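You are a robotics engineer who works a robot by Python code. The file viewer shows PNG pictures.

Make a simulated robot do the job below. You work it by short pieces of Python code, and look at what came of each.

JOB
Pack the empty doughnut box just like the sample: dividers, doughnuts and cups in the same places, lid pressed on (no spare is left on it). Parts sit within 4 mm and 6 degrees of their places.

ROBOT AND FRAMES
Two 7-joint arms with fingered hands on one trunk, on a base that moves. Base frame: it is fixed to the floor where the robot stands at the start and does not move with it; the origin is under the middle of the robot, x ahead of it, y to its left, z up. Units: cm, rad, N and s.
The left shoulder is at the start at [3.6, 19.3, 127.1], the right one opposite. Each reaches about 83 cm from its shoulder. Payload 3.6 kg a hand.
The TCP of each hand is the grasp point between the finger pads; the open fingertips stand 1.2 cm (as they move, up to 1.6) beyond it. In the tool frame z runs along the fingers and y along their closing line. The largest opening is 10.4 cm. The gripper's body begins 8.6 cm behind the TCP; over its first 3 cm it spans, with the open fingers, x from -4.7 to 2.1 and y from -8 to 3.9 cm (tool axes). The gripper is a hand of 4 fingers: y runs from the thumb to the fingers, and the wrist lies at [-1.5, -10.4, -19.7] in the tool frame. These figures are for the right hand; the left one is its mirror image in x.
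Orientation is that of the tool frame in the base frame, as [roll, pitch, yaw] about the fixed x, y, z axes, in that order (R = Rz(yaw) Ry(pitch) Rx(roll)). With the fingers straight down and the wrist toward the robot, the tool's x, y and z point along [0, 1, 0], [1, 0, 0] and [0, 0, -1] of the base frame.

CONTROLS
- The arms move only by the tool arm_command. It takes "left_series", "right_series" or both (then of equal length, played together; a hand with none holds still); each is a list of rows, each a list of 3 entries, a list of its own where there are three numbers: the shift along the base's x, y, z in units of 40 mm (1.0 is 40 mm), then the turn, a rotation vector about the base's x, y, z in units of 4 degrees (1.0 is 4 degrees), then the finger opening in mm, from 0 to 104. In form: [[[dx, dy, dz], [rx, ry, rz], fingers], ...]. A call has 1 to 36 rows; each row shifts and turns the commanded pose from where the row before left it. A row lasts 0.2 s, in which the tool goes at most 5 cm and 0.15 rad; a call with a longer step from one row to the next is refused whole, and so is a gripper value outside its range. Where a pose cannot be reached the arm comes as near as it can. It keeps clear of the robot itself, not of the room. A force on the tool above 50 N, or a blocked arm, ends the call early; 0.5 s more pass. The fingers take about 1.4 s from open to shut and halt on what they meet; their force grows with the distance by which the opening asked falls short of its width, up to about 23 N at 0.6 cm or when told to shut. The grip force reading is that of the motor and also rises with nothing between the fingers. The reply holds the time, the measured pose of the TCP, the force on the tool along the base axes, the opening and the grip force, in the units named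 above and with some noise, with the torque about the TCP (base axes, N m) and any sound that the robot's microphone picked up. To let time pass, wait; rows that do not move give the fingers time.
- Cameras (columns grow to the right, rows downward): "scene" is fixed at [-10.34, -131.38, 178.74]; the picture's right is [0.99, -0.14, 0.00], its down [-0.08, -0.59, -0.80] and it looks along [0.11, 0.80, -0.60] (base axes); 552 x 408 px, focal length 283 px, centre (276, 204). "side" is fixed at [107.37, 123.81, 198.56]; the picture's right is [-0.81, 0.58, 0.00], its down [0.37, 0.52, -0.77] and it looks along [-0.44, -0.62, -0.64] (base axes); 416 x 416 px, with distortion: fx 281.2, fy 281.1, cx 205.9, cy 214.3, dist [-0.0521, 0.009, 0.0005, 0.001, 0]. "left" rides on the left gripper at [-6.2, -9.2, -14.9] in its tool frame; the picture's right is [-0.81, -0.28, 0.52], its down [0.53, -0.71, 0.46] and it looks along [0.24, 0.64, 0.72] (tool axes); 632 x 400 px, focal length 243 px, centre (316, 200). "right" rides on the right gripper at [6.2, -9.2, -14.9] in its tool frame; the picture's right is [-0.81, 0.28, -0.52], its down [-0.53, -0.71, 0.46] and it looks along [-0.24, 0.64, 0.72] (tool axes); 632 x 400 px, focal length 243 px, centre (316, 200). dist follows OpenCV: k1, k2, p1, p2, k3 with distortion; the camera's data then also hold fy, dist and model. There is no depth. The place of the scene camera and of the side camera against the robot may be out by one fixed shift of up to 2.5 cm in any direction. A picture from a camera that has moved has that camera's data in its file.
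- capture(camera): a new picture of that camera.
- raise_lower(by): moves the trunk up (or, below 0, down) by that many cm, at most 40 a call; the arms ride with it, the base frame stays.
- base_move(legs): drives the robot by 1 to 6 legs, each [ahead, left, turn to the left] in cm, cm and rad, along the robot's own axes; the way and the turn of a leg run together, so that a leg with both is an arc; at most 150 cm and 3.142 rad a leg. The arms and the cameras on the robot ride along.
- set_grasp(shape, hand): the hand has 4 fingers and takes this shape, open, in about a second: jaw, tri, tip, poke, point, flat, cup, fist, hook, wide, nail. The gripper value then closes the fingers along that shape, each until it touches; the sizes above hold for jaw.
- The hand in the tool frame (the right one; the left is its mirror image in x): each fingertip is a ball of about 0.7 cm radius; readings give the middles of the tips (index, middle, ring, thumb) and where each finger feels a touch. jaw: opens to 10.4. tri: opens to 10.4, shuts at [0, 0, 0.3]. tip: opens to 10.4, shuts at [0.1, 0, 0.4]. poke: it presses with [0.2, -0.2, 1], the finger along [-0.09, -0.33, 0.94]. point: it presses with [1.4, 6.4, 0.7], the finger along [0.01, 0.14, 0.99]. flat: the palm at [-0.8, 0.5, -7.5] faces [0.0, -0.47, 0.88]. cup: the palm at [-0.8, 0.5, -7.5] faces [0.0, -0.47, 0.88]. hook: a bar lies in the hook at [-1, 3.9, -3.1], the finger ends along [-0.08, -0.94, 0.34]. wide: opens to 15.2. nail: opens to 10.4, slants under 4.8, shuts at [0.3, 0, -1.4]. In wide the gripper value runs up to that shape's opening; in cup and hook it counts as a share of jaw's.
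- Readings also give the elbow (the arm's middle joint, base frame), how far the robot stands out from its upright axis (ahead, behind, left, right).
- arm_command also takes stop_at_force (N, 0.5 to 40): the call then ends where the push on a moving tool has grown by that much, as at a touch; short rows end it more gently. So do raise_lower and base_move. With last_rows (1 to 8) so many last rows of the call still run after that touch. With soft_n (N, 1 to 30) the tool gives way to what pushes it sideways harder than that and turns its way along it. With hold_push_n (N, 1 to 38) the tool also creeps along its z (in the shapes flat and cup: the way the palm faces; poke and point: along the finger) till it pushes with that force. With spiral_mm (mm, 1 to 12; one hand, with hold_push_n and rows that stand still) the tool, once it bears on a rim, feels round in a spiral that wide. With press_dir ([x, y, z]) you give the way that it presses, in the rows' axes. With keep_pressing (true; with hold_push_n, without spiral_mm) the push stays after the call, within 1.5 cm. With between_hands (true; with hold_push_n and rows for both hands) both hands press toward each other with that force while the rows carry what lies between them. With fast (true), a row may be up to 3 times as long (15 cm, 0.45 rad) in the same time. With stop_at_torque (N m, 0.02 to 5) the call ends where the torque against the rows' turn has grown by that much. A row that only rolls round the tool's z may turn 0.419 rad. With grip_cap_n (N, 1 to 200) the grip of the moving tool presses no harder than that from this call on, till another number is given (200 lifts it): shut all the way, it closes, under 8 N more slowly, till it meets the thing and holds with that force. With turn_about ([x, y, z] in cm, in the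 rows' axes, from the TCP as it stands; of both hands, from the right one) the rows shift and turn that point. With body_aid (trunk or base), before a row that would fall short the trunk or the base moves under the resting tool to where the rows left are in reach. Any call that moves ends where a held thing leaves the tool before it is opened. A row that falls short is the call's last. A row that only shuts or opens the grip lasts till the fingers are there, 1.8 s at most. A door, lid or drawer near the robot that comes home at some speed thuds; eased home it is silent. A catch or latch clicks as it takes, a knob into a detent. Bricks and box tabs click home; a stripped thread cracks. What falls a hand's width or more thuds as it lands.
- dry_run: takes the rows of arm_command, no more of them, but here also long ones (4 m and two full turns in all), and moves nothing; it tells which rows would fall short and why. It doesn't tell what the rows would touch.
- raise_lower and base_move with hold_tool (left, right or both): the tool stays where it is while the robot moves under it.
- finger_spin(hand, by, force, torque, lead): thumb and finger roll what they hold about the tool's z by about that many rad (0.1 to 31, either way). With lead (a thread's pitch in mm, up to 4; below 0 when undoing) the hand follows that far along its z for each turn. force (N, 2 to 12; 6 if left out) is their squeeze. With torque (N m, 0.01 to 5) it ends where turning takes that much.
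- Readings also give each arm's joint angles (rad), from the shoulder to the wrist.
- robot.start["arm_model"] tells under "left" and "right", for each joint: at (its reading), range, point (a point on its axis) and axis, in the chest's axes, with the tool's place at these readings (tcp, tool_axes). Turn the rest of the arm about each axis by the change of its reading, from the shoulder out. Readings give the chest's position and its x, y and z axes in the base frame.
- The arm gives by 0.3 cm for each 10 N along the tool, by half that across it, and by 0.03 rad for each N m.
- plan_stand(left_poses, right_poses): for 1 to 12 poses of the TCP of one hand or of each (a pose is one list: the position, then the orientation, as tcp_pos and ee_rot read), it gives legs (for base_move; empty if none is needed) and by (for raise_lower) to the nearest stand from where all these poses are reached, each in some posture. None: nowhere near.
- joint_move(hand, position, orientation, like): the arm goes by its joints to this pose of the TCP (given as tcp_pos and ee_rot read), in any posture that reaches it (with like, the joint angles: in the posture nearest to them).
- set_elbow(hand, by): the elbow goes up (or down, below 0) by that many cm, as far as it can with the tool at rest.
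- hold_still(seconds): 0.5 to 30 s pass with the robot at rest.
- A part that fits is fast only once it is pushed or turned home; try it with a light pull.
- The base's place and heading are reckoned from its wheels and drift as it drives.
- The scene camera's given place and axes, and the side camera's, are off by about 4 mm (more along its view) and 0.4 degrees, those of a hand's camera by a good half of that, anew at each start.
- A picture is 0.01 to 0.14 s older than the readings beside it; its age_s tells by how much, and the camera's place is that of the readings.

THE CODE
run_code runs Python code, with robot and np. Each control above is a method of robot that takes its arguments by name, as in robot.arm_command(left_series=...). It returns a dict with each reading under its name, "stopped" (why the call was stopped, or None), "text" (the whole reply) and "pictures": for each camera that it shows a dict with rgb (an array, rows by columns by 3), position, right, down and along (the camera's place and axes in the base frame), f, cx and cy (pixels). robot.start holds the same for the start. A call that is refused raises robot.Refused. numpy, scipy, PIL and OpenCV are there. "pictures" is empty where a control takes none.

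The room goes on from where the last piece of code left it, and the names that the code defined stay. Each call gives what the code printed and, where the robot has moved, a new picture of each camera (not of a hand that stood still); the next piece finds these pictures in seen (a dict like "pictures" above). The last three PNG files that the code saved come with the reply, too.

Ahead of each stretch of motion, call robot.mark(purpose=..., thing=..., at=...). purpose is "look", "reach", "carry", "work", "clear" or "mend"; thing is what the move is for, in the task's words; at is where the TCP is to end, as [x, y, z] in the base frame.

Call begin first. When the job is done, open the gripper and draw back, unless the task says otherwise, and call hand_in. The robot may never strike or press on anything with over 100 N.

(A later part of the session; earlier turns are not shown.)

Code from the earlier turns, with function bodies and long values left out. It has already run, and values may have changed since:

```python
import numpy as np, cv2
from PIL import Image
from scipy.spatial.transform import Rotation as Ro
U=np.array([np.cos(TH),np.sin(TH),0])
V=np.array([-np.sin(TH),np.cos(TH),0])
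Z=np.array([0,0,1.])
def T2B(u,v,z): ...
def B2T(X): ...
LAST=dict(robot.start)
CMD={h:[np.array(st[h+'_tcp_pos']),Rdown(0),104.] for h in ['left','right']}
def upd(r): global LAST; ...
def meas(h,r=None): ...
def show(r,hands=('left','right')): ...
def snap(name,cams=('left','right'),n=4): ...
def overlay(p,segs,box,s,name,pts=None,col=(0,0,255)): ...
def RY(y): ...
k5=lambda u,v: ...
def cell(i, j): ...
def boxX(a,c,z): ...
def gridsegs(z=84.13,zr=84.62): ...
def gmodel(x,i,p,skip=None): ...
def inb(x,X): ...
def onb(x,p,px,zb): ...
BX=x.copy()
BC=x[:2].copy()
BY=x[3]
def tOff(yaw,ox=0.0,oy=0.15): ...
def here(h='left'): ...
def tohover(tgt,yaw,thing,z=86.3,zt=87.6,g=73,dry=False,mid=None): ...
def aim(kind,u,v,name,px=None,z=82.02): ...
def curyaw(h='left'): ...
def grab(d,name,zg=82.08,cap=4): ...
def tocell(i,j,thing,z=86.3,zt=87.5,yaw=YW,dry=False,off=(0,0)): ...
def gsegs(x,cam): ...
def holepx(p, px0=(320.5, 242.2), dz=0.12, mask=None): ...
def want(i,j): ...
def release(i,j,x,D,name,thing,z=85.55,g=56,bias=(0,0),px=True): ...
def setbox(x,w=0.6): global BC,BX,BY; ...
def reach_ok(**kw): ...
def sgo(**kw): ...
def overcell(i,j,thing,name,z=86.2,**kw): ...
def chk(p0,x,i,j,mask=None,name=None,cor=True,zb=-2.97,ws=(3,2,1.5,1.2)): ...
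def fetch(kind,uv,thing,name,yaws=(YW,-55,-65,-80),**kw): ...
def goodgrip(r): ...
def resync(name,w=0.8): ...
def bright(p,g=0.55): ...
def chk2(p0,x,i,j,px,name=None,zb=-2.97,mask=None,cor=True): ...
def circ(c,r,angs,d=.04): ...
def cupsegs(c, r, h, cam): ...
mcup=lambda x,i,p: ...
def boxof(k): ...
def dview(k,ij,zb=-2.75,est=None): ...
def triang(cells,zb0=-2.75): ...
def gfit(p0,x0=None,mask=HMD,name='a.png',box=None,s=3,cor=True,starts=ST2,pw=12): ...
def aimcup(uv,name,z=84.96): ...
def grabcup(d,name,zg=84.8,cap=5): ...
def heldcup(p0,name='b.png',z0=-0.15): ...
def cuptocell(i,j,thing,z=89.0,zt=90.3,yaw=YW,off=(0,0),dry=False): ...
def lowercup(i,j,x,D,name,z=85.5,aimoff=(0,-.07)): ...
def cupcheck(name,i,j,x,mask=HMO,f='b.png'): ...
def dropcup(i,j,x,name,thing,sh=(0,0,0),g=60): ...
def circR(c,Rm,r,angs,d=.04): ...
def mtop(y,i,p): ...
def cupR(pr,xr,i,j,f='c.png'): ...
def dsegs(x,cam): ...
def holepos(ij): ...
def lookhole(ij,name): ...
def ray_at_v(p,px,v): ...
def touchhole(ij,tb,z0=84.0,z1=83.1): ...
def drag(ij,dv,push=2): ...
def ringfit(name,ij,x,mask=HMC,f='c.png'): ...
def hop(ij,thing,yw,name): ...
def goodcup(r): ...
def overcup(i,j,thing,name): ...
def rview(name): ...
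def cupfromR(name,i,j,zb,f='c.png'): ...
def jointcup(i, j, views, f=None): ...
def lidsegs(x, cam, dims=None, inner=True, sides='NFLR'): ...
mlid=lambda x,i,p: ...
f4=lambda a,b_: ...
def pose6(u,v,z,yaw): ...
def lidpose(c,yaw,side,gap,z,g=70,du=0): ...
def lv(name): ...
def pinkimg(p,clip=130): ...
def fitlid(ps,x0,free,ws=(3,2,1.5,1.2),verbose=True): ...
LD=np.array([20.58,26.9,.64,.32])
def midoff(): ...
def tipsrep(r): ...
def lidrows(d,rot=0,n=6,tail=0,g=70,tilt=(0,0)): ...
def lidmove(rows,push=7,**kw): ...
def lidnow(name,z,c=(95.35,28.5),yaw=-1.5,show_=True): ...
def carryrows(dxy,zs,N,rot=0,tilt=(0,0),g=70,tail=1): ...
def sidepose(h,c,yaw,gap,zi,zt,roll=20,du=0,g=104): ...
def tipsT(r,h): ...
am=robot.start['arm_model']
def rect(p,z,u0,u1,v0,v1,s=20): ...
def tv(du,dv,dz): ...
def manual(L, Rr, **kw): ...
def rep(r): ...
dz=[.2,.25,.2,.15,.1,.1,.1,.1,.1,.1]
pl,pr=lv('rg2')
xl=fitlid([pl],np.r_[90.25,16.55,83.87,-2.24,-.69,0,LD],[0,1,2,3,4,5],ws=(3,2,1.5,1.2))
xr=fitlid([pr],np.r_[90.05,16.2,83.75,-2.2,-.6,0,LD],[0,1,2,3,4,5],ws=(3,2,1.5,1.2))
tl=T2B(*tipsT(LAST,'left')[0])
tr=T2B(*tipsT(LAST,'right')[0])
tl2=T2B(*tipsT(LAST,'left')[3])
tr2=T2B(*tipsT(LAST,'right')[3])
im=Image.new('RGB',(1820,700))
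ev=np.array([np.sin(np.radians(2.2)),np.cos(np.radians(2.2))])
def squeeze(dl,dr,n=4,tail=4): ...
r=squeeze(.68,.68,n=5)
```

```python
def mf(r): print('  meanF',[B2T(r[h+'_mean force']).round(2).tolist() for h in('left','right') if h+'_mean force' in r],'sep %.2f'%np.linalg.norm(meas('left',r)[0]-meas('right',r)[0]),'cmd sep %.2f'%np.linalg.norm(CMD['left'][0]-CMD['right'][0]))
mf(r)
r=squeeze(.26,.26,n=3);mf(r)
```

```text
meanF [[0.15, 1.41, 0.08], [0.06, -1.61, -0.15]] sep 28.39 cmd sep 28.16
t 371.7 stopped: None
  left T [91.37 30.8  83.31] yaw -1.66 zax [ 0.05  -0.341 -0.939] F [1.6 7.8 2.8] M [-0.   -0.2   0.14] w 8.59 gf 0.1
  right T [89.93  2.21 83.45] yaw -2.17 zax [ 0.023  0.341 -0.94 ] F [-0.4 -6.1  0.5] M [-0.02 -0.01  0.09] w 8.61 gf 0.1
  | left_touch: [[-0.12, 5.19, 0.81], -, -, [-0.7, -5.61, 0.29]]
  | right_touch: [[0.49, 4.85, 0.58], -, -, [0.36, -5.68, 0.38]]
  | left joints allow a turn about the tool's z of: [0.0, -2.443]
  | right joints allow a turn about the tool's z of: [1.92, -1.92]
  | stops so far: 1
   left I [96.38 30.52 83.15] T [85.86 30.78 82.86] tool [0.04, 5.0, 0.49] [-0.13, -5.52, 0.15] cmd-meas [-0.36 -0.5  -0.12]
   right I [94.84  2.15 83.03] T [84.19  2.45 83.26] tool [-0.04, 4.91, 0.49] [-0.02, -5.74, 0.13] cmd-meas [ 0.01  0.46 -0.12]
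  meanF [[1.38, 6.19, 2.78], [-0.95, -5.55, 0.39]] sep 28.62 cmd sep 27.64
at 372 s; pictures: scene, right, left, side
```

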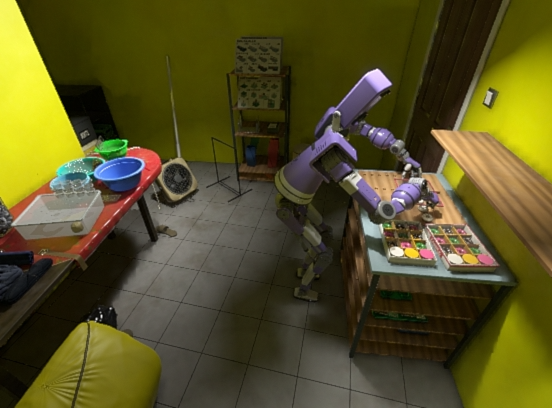

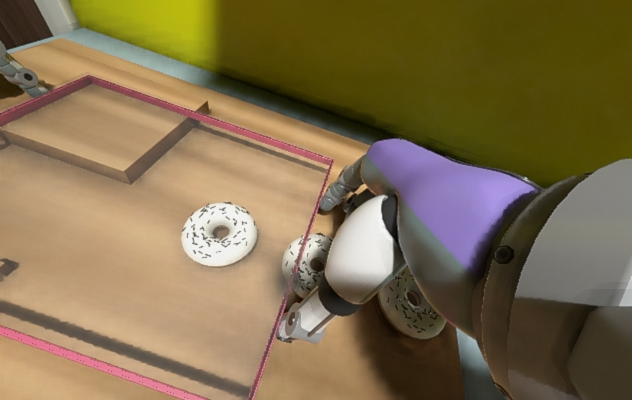

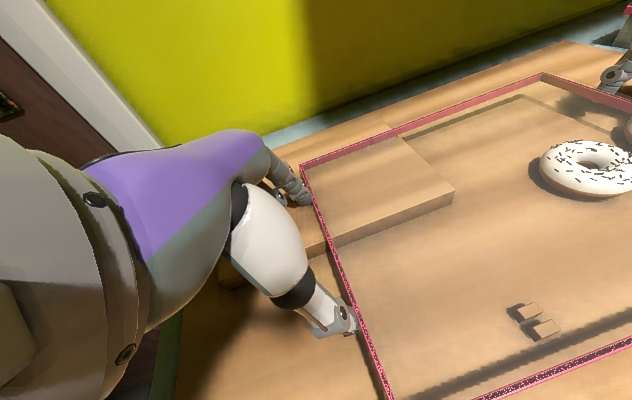

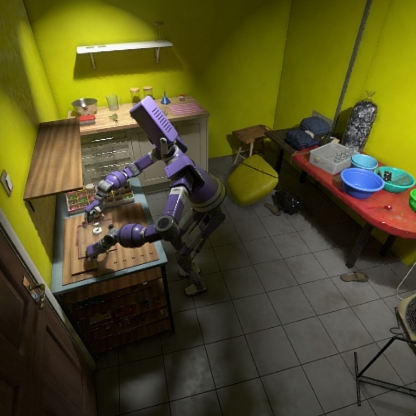

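```python
for i in range(2):
    r=upd(robot.hold_still(seconds=0.6));rep(r);mf(r)
print(r['text'])
o=snap('rg3',n=1);pl,pr=lv('rg3')
xl=fitlid([pl],xl,[0,1,2,3,4,5],ws=(5,3,2,1.5,1.2));print('L',xl[:6].round(2))
xr=fitlid([pr],xr,[0,1,2,3,4,5],ws=(5,3,2,1.5,1.2));print('R',xr[:6].round(2))
def zooms(pl,pr):
    tl=T2B(*tipsT(LAST,'left')[0]);tr=T2B(*tipsT(LAST,'right')[0]);tl2=T2B(*tipsT(LAST,'left')[3]);tr2=T2B(*tipsT(LAST,'right')[3])
    overlay(pr,[],(0,40,130,140),7,'t1.png',pts=[tl+.27*Z]);overlay(pl,[],(502,30,632,130),7,'t2.png',pts=[tr+.27*Z])
    overlay(pl,[],(230,130,460,400),4,'t3.png',pts=[tl+.27*Z,tl2+.27*Z]);overlay(pr,[],(180,130,410,400),4,'t4.png',pts=[tr+.27*Z,tr2+.27*Z])
    im=Image.new('RGB',(1840,1780))
    for f,xy in(('t1.png',(0,0)),('t2.png',(920,0)),('t3.png',(0,700)),('t4.png',(920,700))): im.paste(Image.open(f),xy)
    import os
    for f in('t1.png','t2.png','t3.png','t4.png'): os.remove(f)
    im.save('c.png')
zooms(pl,pr)
```

```text
t 374.6 stopped: None
  left T [91.33 30.81 83.27] yaw -1.54 zax [ 0.049 -0.338 -0.94 ] F [0.8 6.2 2.2] M [ 0.05 -0.15  0.18] w 8.33 gf 0.0
  right T [89.91  2.18 83.44] yaw -2.23 zax [ 0.024  0.341 -0.94 ] F [-1.7 -6.   0.4] M [-0.01 -0.01  0.09] w 8.63 gf 0.1
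  | left_touch: [[-0.14, 5.41, 0.77], -, -, [-0.74, -5.53, 0.3]]
  | right_touch: [[0.49, 4.85, 0.62], -, -, [0.4, -5.76, 0.31]]
  | stops so far: 1
   left I [96.48 30.42 83.23] T [85.83 30.78 82.83] tool [-0.11, 5.14, 0.42] [-0.13, -5.52, 0.15] cmd-meas [-0.32 -0.51 -0.08]
   right I [94.83  2.12 83.02] T [84.18  2.43 83.25] tool [-0.04, 4.91, 0.49] [-0.02, -5.74, 0.13] cmd-meas [ 0.03  0.49 -0.11]
  meanF [[0.31, 6.25, 2.2], [-1.32, -5.99, 0.49]] sep 28.66 cmd sep 27.64
t 375.4 stopped: None
  left T [91.35 30.81 83.29] yaw -1.55 zax [ 0.048 -0.34  -0.939] F [0.7 7.6 2.3] M [ 0.02 -0.16  0.15] w 8.53 gf 0.1
  right T [89.91  2.18 83.44] yaw -2.25 zax [ 0.022  0.341 -0.94 ] F [-1.7 -5.7 -0.6] M [-0.03  0.01  0.12] w 8.63 gf 0.0
  | left_touch: [[-0.12, 5.37, 0.77], -, -, [-0.7, -5.59, 0.29]]
  | right_touch: [[0.48, 4.92, 0.55], -, -, [0.42, -5.7, 0.27]]
  | stops so far: 1
   left I [96.33 30.38 83.3 ] T [85.85 30.79 82.86] tool [-0.18, 4.98, 0.38] [-0.13, -5.52, 0.15] cmd-meas [-0.34 -0.52 -0.1 ]
   right I [94.83  2.12 83.01] T [84.18  2.44 83.26] tool [-0.04, 4.91, 0.49] [-0.02, -5.74, 0.13] cmd-meas [ 0.03  0.49 -0.11]
  meanF [[1.03, 6.45, 2.44], [-1.39, -6.01, -0.09]] sep 28.66 cmd sep 27.64
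time: 375.4
left_tcp_pos: [96.17, 6.79, 83.29]
left_ee_rot: [3.077, 0.345, 1.267]
left_wrist_force: [2.6, 7.2, 2.3]
left_mean force: [2.62, 5.98, 2.44]
left_moment: [-0.02, -0.16, 0.15]
left_grip_width: 8.53
left_finger_force: 0.1
left_shape: tip
left_fingertips: [[-0.18, 4.98, 0.38], [0.88, -0.34, -4.71], [2.49, -0.74, -5.45], [-0.13, -5.52, 0.15]]
left_touch: [[-0.12, 5.37, 0.77], -, -, [-0.7, -5.59, 0.29]]
left_joint angles: [1.55, 1.134, -1.372, 1.62, 1.143, -0.545, 0.773]
left_elbow: [66.29, 35.86, 109.04]
right_tcp_pos: [87.56, -20.55, 83.44]
right_ee_rot: [3.132, -0.349, 1.28]
right_wrist_force: [-3.1, -5.1, -0.6]
right_mean force: [-2.86, -5.47, -0.09]
right_moment: [-0.03, 0.02, 0.12]
right_grip_width: 8.63
right_finger_force: 0.0
right_shape: tip
right_fingertips: [[-0.04, 4.91, 0.49], [-0.93, -0.34, -4.68], [-2.57, -0.7, -5.5], [-0.02, -5.74, 0.13]]
right_touch: [[0.48, 4.92, 0.55], -, -, [0.42, -5.7, 0.27]]
right_joint angles: [1.347, 0.44, -1.016, 1.614, 0.574, -1.105, 1.063]
right_elbow: [50.1, -39.25, 97.93]
trunk travel left (down, up): [-39.5, 14.1]
robot x, y, heading: [31.31, -1.07, -0.329]
stands out: [65.3, 26.0, 53.0, 37.9]
chest position: [36.45, -2.93, 117.12]
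chest axes: [[0.8309, -0.2824, -0.4795], [0.3219, 0.9468, 0.0], [0.454, -0.1543, 0.8776]]
stops so far: 1
n 296 med|r| 0.11 inl 0.96 sd [0.005 0.006 0.022 0.027 0.029 0.134]
L [90.28 16.6  83.96 -1.3  -0.66  0.73]
n 388 med|r| 0.219 inl 0.9 sd [0.004 0.005 0.019 0.024 0.037 0.125]
R [90.1  16.26 83.94 -1.31 -0.63 -0.34]
at 376 s; pictures: scene, side, c.png
```

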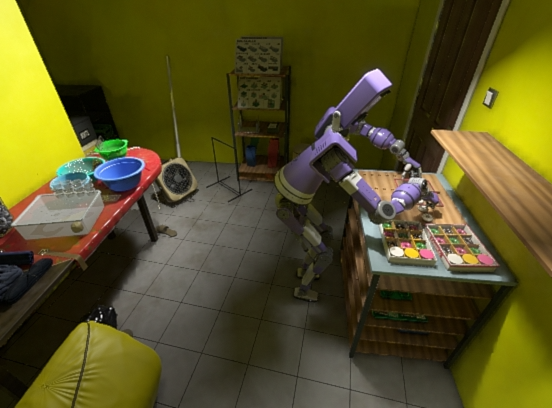

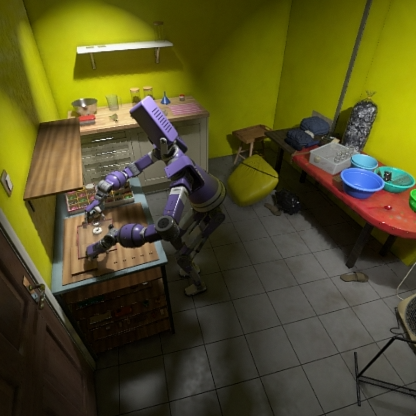

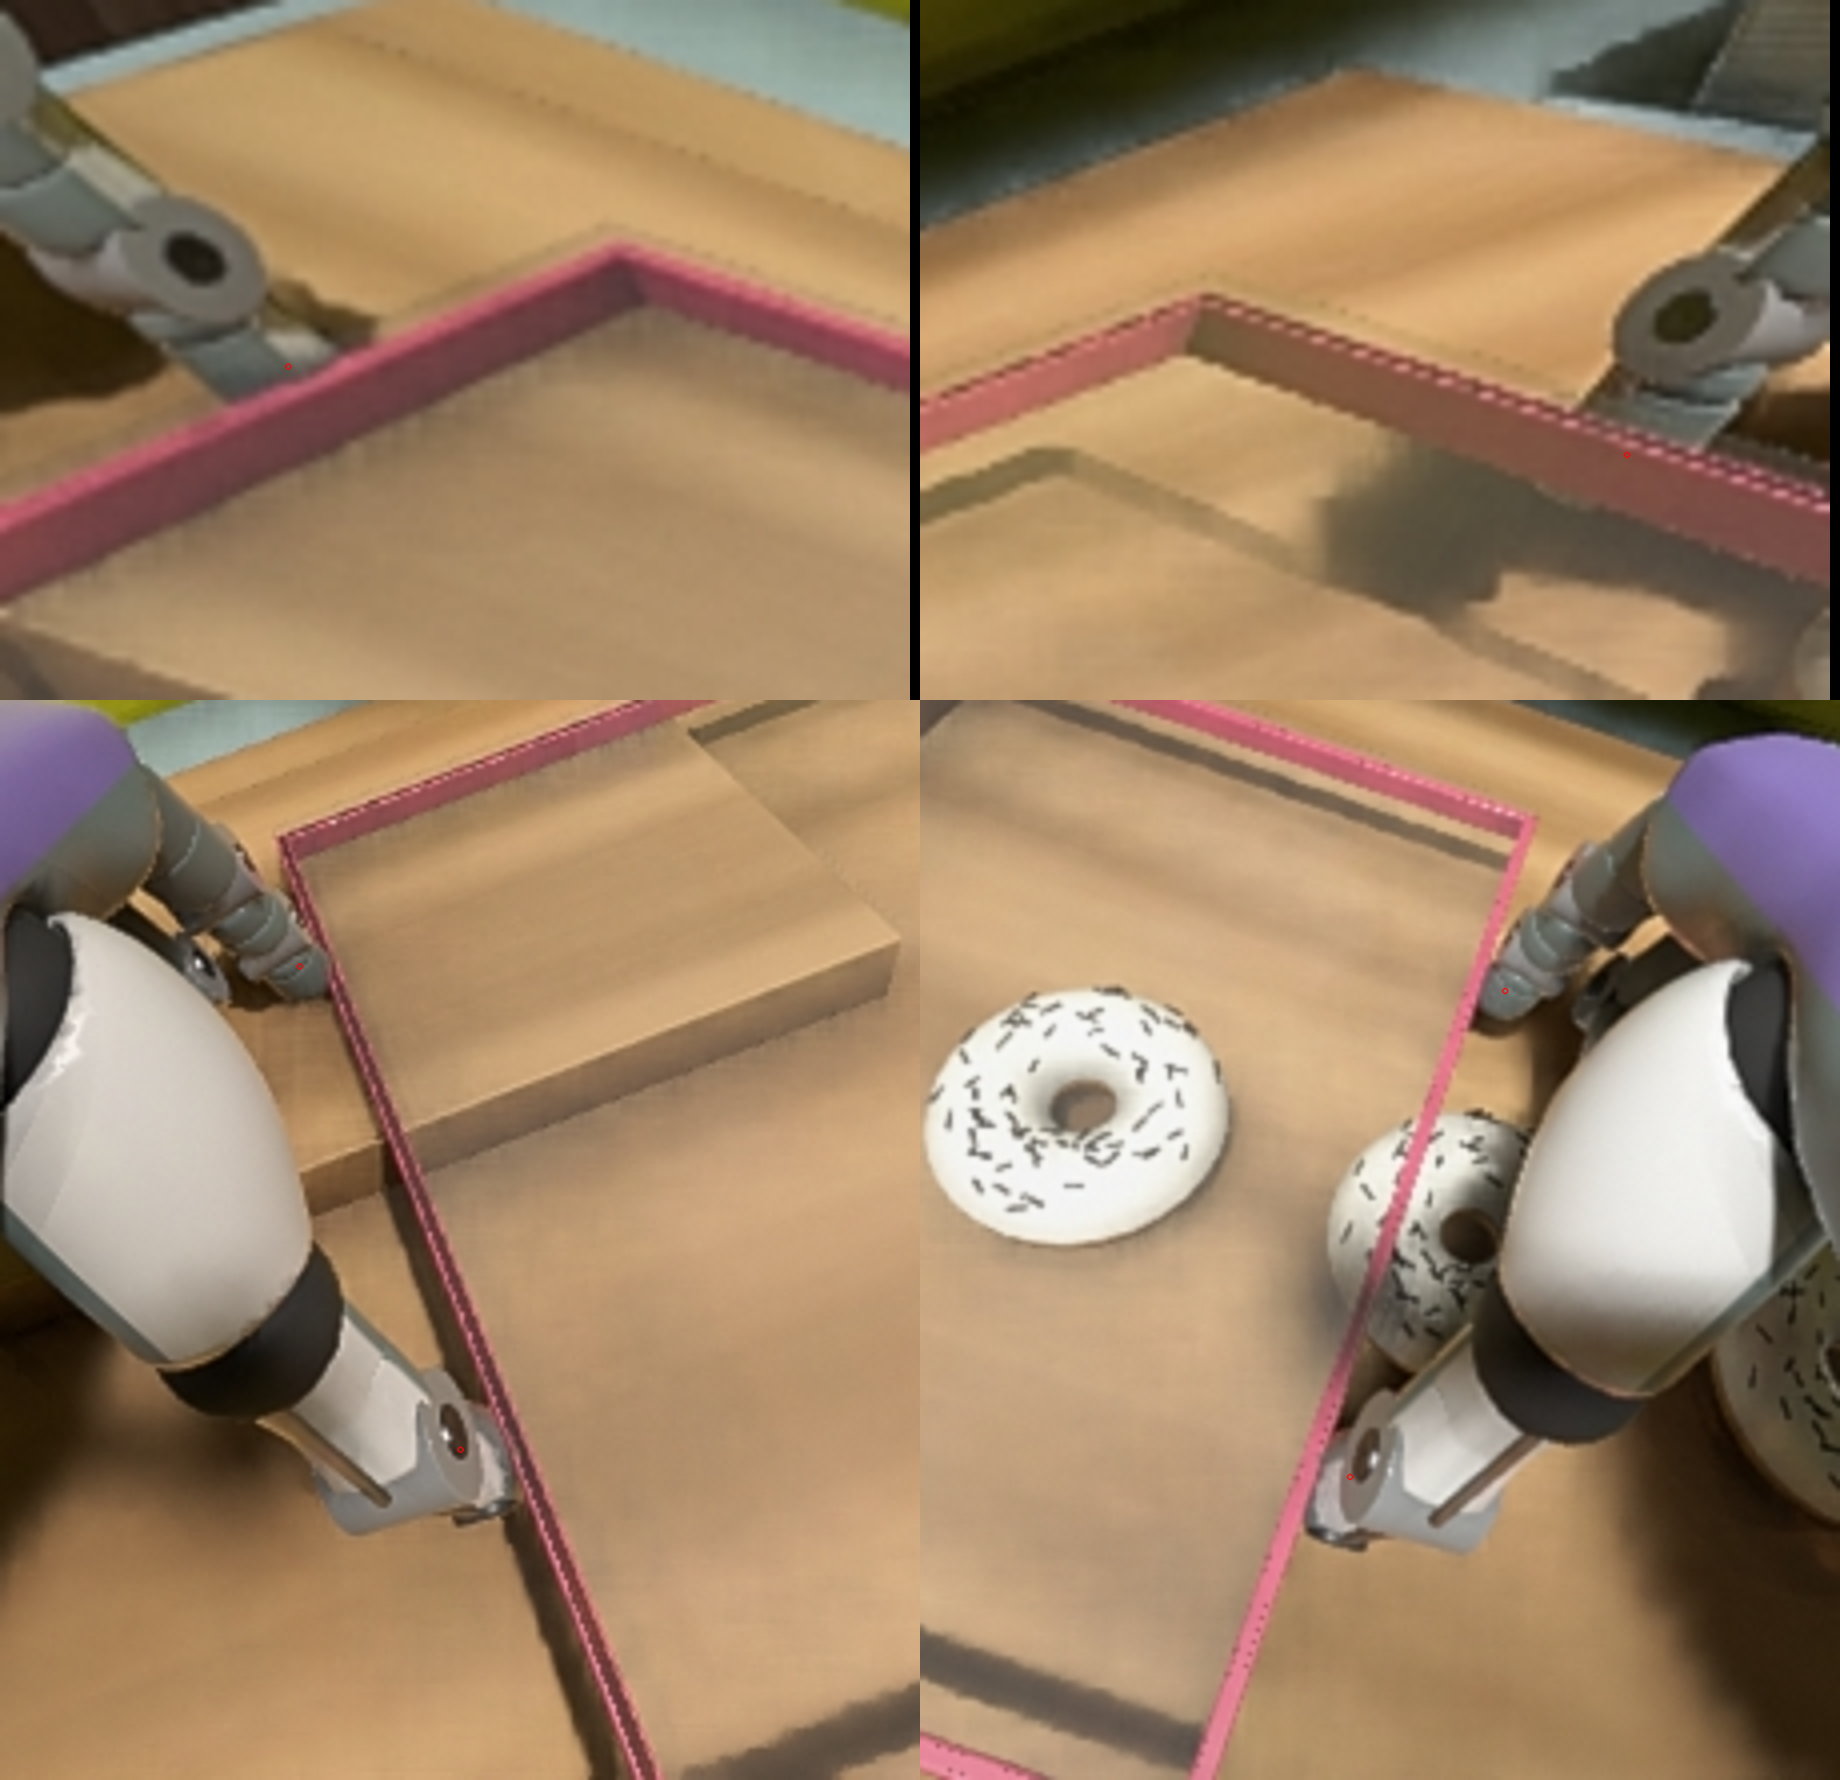

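```python
ev=np.array([np.sin(np.radians(1.5)),np.cos(np.radians(1.5))])
robot.mark(purpose='carry',thing='lid',at=[float(a) for a in CMD['left'][0]+5*Z])
sq=[.07,.07,.06,0,0,0,0];zl=[.1,.15,.2,.25,.25,.25,.15];zr=[0,0,.1,.2,.25,.25,.15]
r=manual([(*(-ev*s_),z_) for s_,z_ in zip(sq,zl)]+[(0,0,0)]*4,[(*(ev*s_),z_) for s_,z_ in zip(sq,zr)]+[(0,0,0)]*4)
rep(r);mf(r)
def lidchk(name,dz=0):
    global xl,xr,pl,pr
    o=snap(name,n=1);pl,pr=lv(name);d=np.zeros(10);d[:3]=dz if np.ndim(dz) else (0,0,dz)
    xl=fitlid([pl],xl+d,[0,1,2,3,4,5],ws=(6,4,3,2,1.5,1.2));print('L',xl[:6].round(2))
    xr=fitlid([pr],xr+d,[0,1,2,3,4,5],ws=(6,4,3,2,1.5,1.2));print('R',xr[:6].round(2))
lidchk('rg4',1.1);zooms(pl,pr)
```

```text
t 379.8 stopped: None
  left T [91.1 30.7 84.5] yaw -1.23 zax [ 0.044 -0.339 -0.94 ] F [ 1.3  8.8 -0.4] M [ 0.02 -0.05  0.27] w 8.51 gf 0.0
  right T [89.88  2.18 84.37] yaw -2.53 zax [ 0.023  0.336 -0.942] F [-0.6 -9.7 -0.1] M [-0.08  0.04 -0.06] w 8.63 gf 0.0
  | left_touch: [[-0.42, 5.29, 0.8], -, -, [-0.53, -5.49, 0.32]]
  | right_touch: [[0.52, 5.01, 0.58], -, -, [0.32, -5.65, 0.31]]
  | left joints allow a turn about the tool's z of: [0.0, -2.618]
  | right joints allow a turn about the tool's z of: [1.92, -1.92]
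  | stops so far: 1
   left I [96.03 30.42 84.39] T [85.6  30.75 84.19] tool [-0.03, 4.92, 0.41] [-0.06, -5.51, 0.03] cmd-meas [-0.1  -0.6   0.04]
   right I [94.97  2.2  83.97] T [84.21  2.25 84.11] tool [0.08, 5.08, 0.5] [-0.24, -5.67, 0.14] cmd-meas [ 0.06  0.7  -0.09]
  meanF [[1.24, 9.21, -0.56], [-1.18, -9.0, -0.69]] sep 28.55 cmd sep 27.24
n 297 med|r| 0.127 inl 0.93 sd [0.005 0.006 0.026 0.033 0.04  0.155]
L [90.32 16.62 85.03 -1.07  0.13  1.64]
n 382 med|r| 0.196 inl 0.87 sd [0.004 0.004 0.017 0.022 0.038 0.103]
R [89.98 16.21 84.9  -1.12  0.24 -0.16]
at 381 s; pictures: scene, right, left, side, c.png
```

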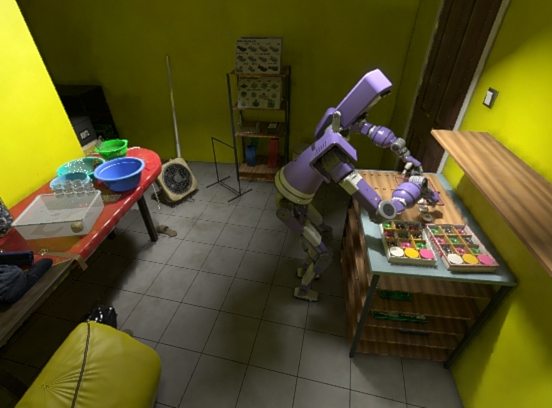

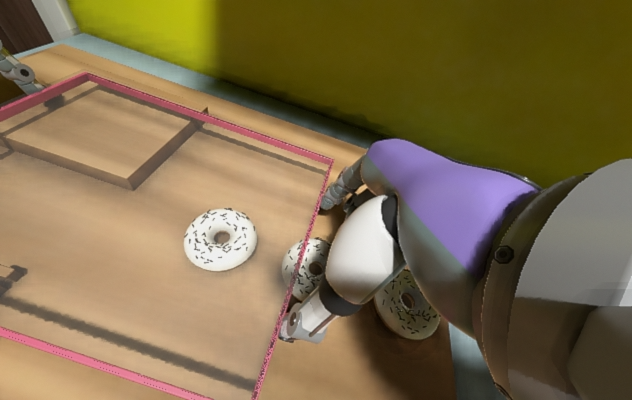

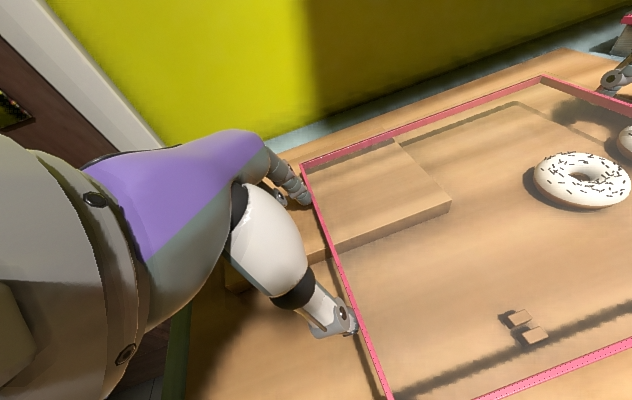

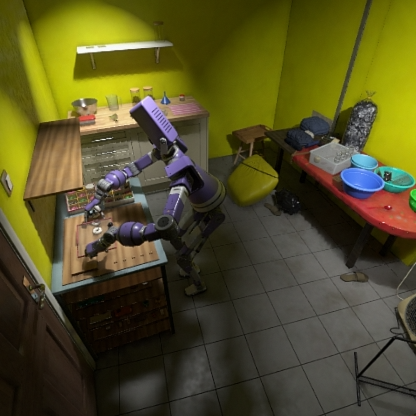

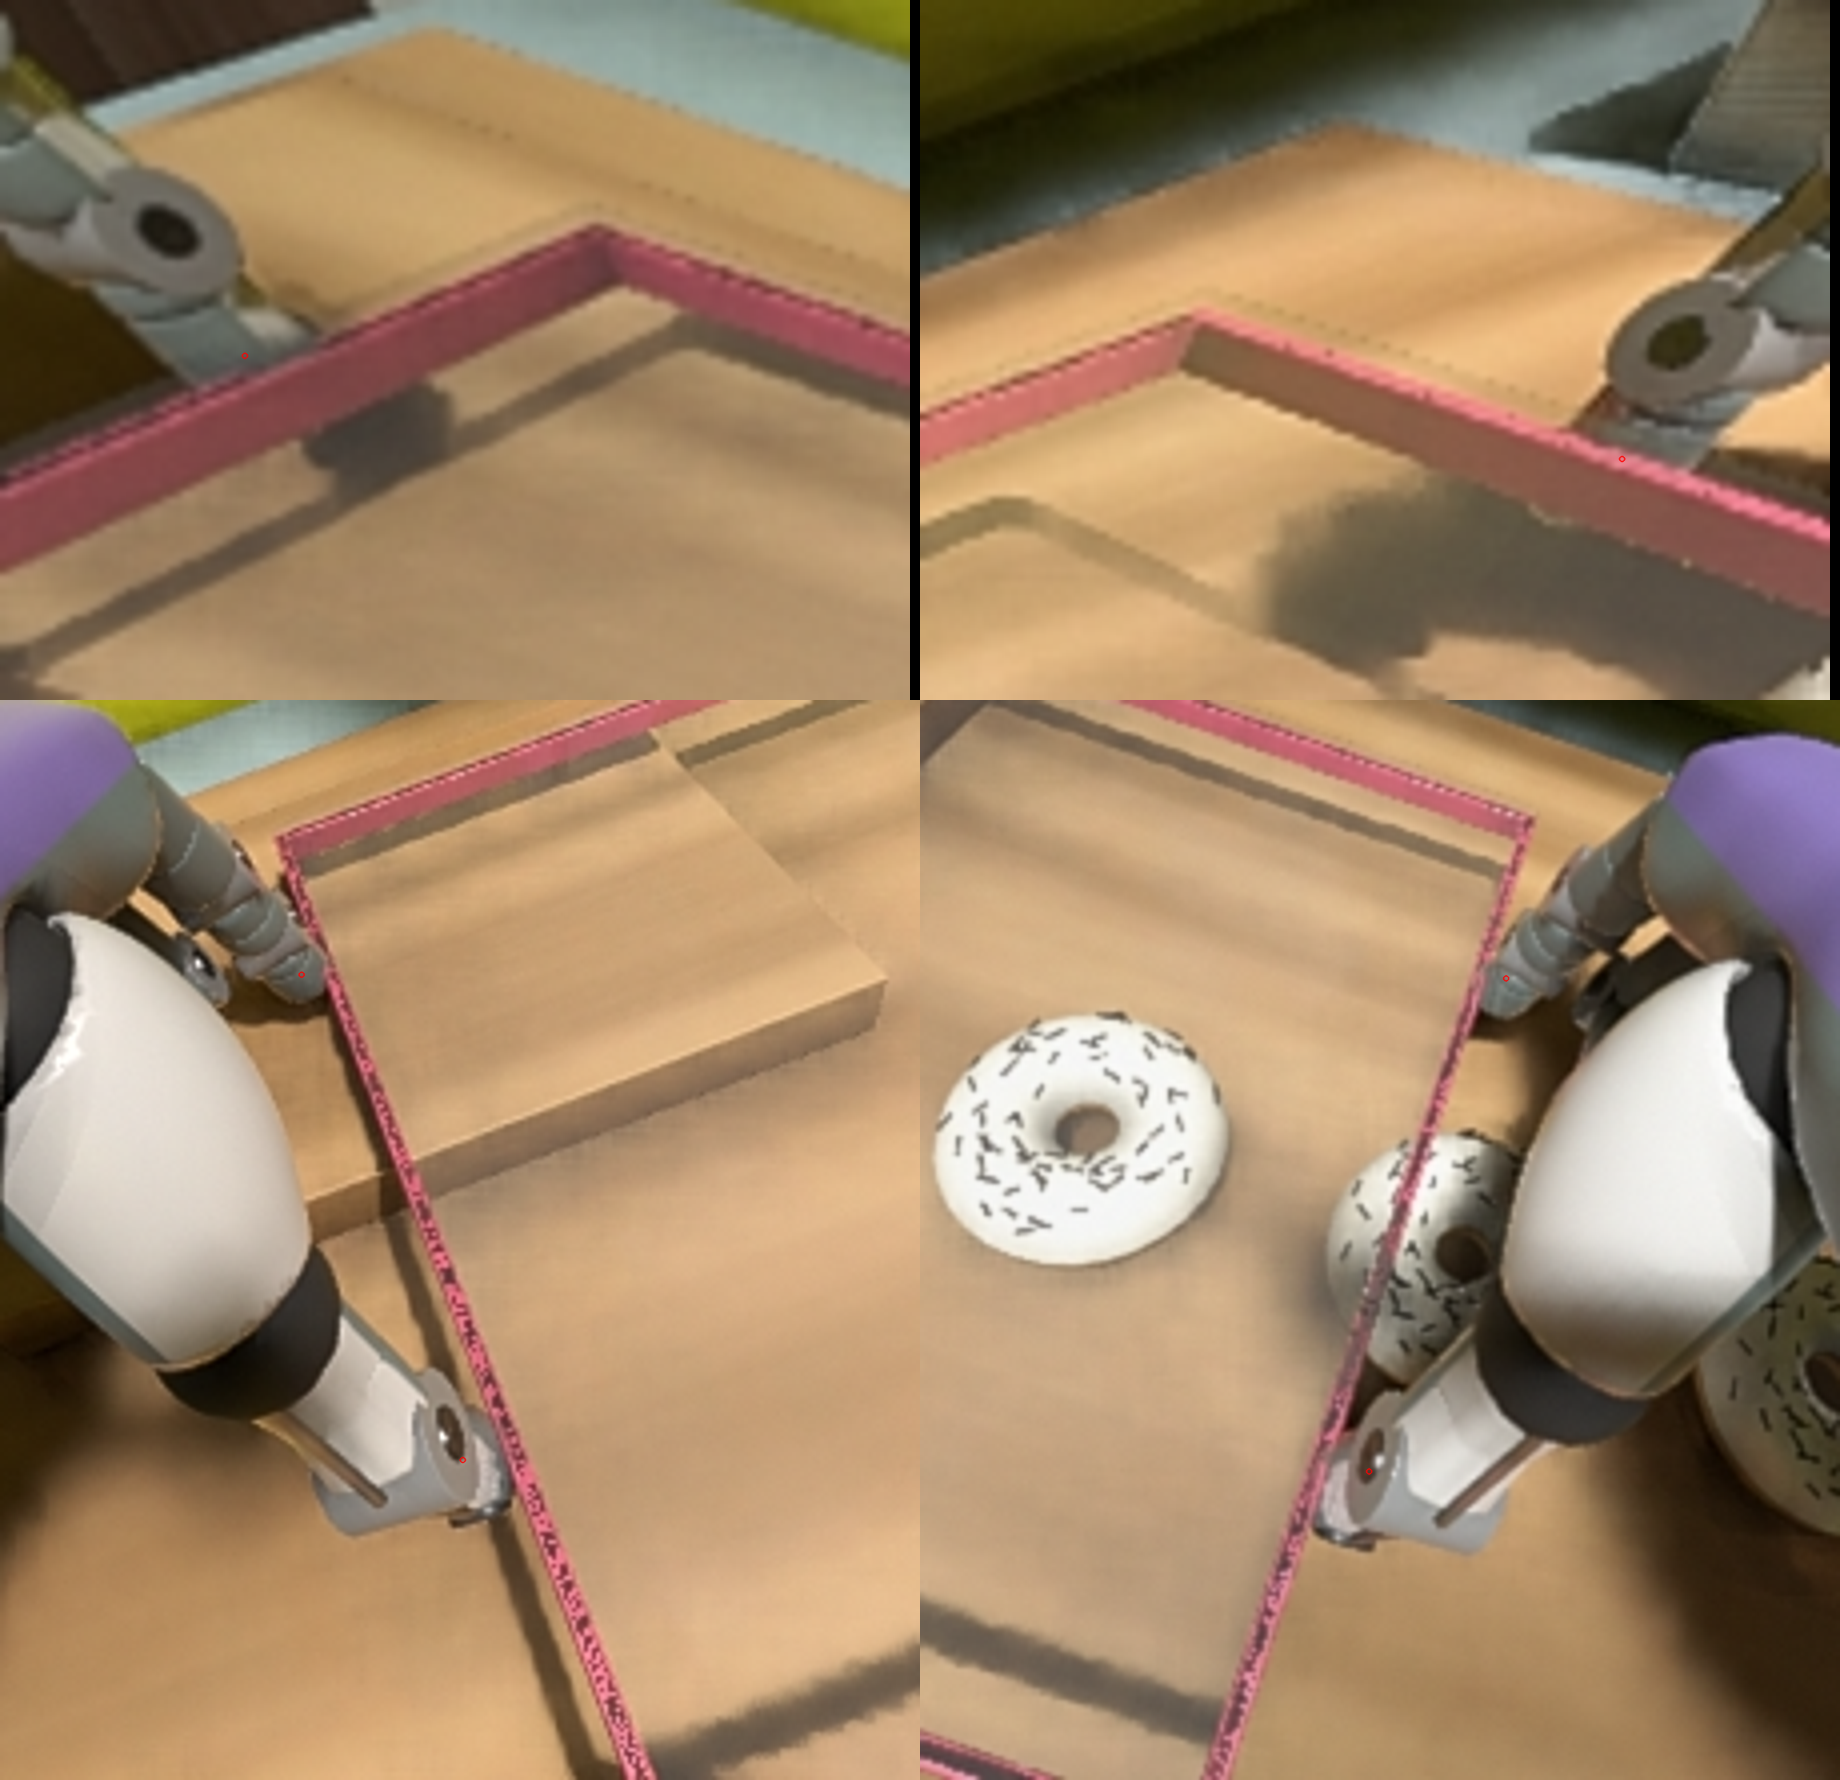

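```python
def odo(r): return np.array(r['robot x, y, heading'],float)
def drive(leg,**kw):
    r0=LAST;off={h:(CMD[h][0]-meas(h,r0)[0]) for h in CMD};o0=odo(r0)
    r=upd(robot.base_move(legs=[[float(a) for a in leg]],**kw));o1=odo(r)
    Rz=Ro.from_rotvec([0,0,o1[2]-o0[2]]).as_matrix()
    for h in CMD:
        CMD[h][0]=Rz@(CMD[h][0]-np.r_[o0[:2],0])+np.r_[o1[:2],0];CMD[h][1]=Rz@CMD[h][1]
    print('odo',o0,'->',o1);return r
print(odo(LAST))
robot.mark(purpose='carry',thing='lid',at=[float(a) for a in CMD['left'][0]+T2B(-17.5,-42.4,3.4)])
r=drive([0,-1.5,0]);rep(r);mf(r)
lidchk('rg5',B2T(np.r_[odo(r)[:2]-[31.31,-1.07],0]))
```

```text
[31.31  -1.07  -0.329]
odo [31.31  -1.07  -0.329] -> [30.82  -2.39  -0.331]
t 382.8 stopped: None
  left T [91.11 29.17 84.51] yaw -1.12 zax [ 0.044 -0.339 -0.94 ] F [ 2.   9.4 -0.2] M [ 0.02 -0.05  0.3 ] w 8.5 gf 0.0
  right T [89.83  0.84 84.36] yaw -2.48 zax [ 0.023  0.336 -0.942] F [-2.3 -9.8 -0.9] M [-0.07  0.02  0.02] w 8.63 gf 0.1
  | left_touch: [[-0.34, 5.37, 0.92], -, -, [-0.72, -5.59, 0.26]]
  | right_touch: [[0.45, 5.01, 0.57], -, -, [0.24, -5.64, 0.28]]
  | stops so far: 1
   left I [96.04 28.9  84.4 ] T [85.53 29.22 84.14] tool [-0.03, 4.92, 0.41] [-0.03, -5.59, 0.08] cmd-meas [-0.2  -0.6   0.03]
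   right I [94.79  0.77 84.03] T [84.22  0.9  84.14] tool [0.01, 4.96, 0.4] [-0.23, -5.61, 0.1] cmd-meas [-0.03  0.51 -0.08]
  meanF [] sep 28.36 cmd sep 27.24
n 298 med|r| 0.142 inl 0.96 sd [0.006 0.006 0.025 0.034 0.042 0.154]
L [90.   15.11 84.78 -1.1   0.02 -0.03]
n 373 med|r| 0.194 inl 0.89 sd [0.004 0.004 0.017 0.023 0.035 0.11 ]
R [89.88 14.7  84.98 -1.19  0.2  -0.37]
at 384 s; pictures: scene, right, left, side
```

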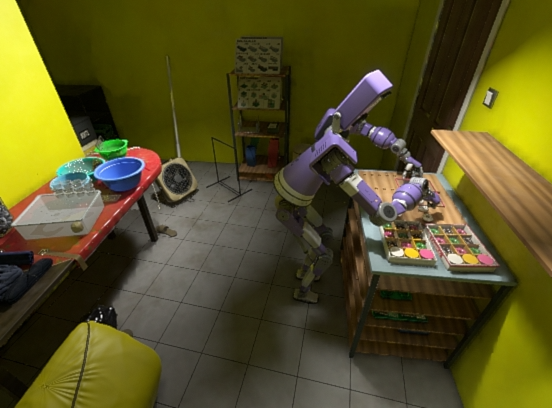

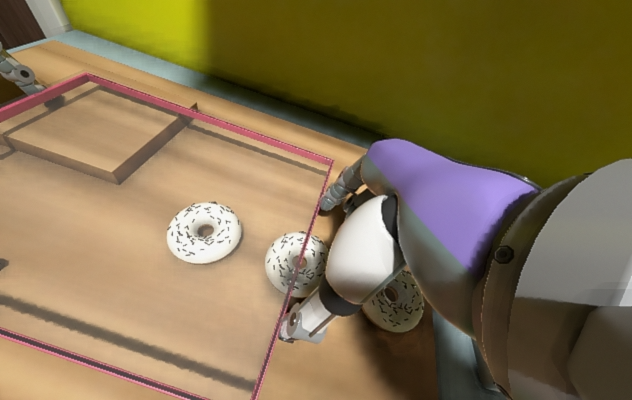

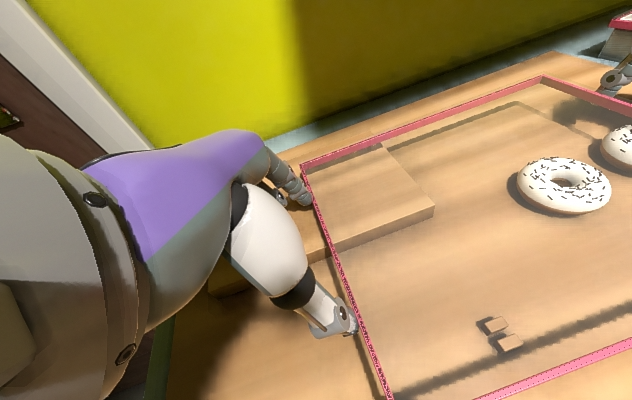

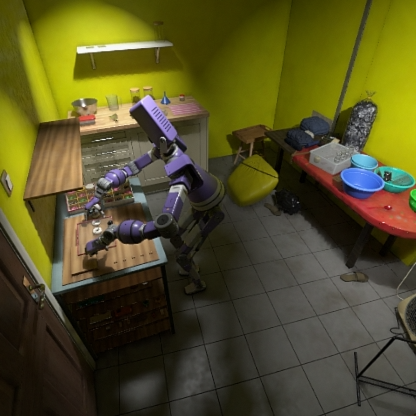

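```python
ev=np.array([np.sin(np.radians(1.2)),np.cos(np.radians(1.2))])
sq=[.15,.03]+[0]*9;zz=[.05,.15,.3,.4,.45,.45,.45,.45,.35,.25,.1];print(sum(zz))
r=manual([(*(-ev*s_),z_) for s_,z_ in zip(sq,zz)]+[(0,0,0)]*3,[(*(ev*s_),z_) for s_,z_ in zip(sq,zz)]+[(0,0,0)]*3)
rep(r);mf(r)
lidchk('rg6',3.4);zooms(pl,pr)
print(BX,BC,BY)
```

```text
3.4
t 389.1 stopped: None
  left T [90.97 29.07 87.78] yaw -1.05 zax [ 0.043 -0.336 -0.941] F [ 1.3 12.9 -1.4] M [0.04 0.   0.31] w 8.5 gf 0.1
  right T [89.82  0.87 87.64] yaw -2.89 zax [ 0.026  0.334 -0.942] F [ -1.6 -12.6  -1.1] M [-0.04 -0.01 -0.05] w 8.6 gf 0.2
  | left_touch: [[-0.42, 5.38, 0.83], -, -, [-0.42, -5.49, 0.39]]
  | right_touch: [[0.47, 4.85, 0.63], -, -, [0.31, -5.62, 0.23]]
  | left joints allow a turn about the tool's z of: [0.175, -2.618]
  | right joints allow a turn about the tool's z of: [2.094, -1.92]
  | stops so far: 1
   left I [96.06 28.81 87.65] T [85.45 29.16 87.43] tool [-0.02, 5.08, 0.43] [0.01, -5.53, 0.06] cmd-meas [-0.06 -0.68  0.16]
   right I [94.72  0.75 87.19] T [84.12  0.87 87.37] tool [-0.05, 4.89, 0.51] [-0.34, -5.7, 0.11] cmd-meas [-0.02  0.66  0.04]
  meanF [[1.51, 12.97, -0.49], [-1.6, -12.64, -0.25]] sep 28.22 cmd sep 26.88
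n 300 med|r| 0.168 inl 0.97 sd [0.005 0.005 0.024 0.025 0.035 0.147]
L [90.   15.06 88.2  -1.07  0.08  0.22]
n 370 med|r| 0.216 inl 0.79 sd [0.005 0.005 0.021 0.028 0.043 0.141]
R [89.92 14.77 88.12 -1.18  0.29 -0.79]
[ 72.67531758 -26.04283821  84.68300255  -1.02905713   0.04793313   0.04046898] [ 72.67531758 -26.04283821] -1.029057129368819
at 390 s; pictures: scene, right, left, side, c.png
```

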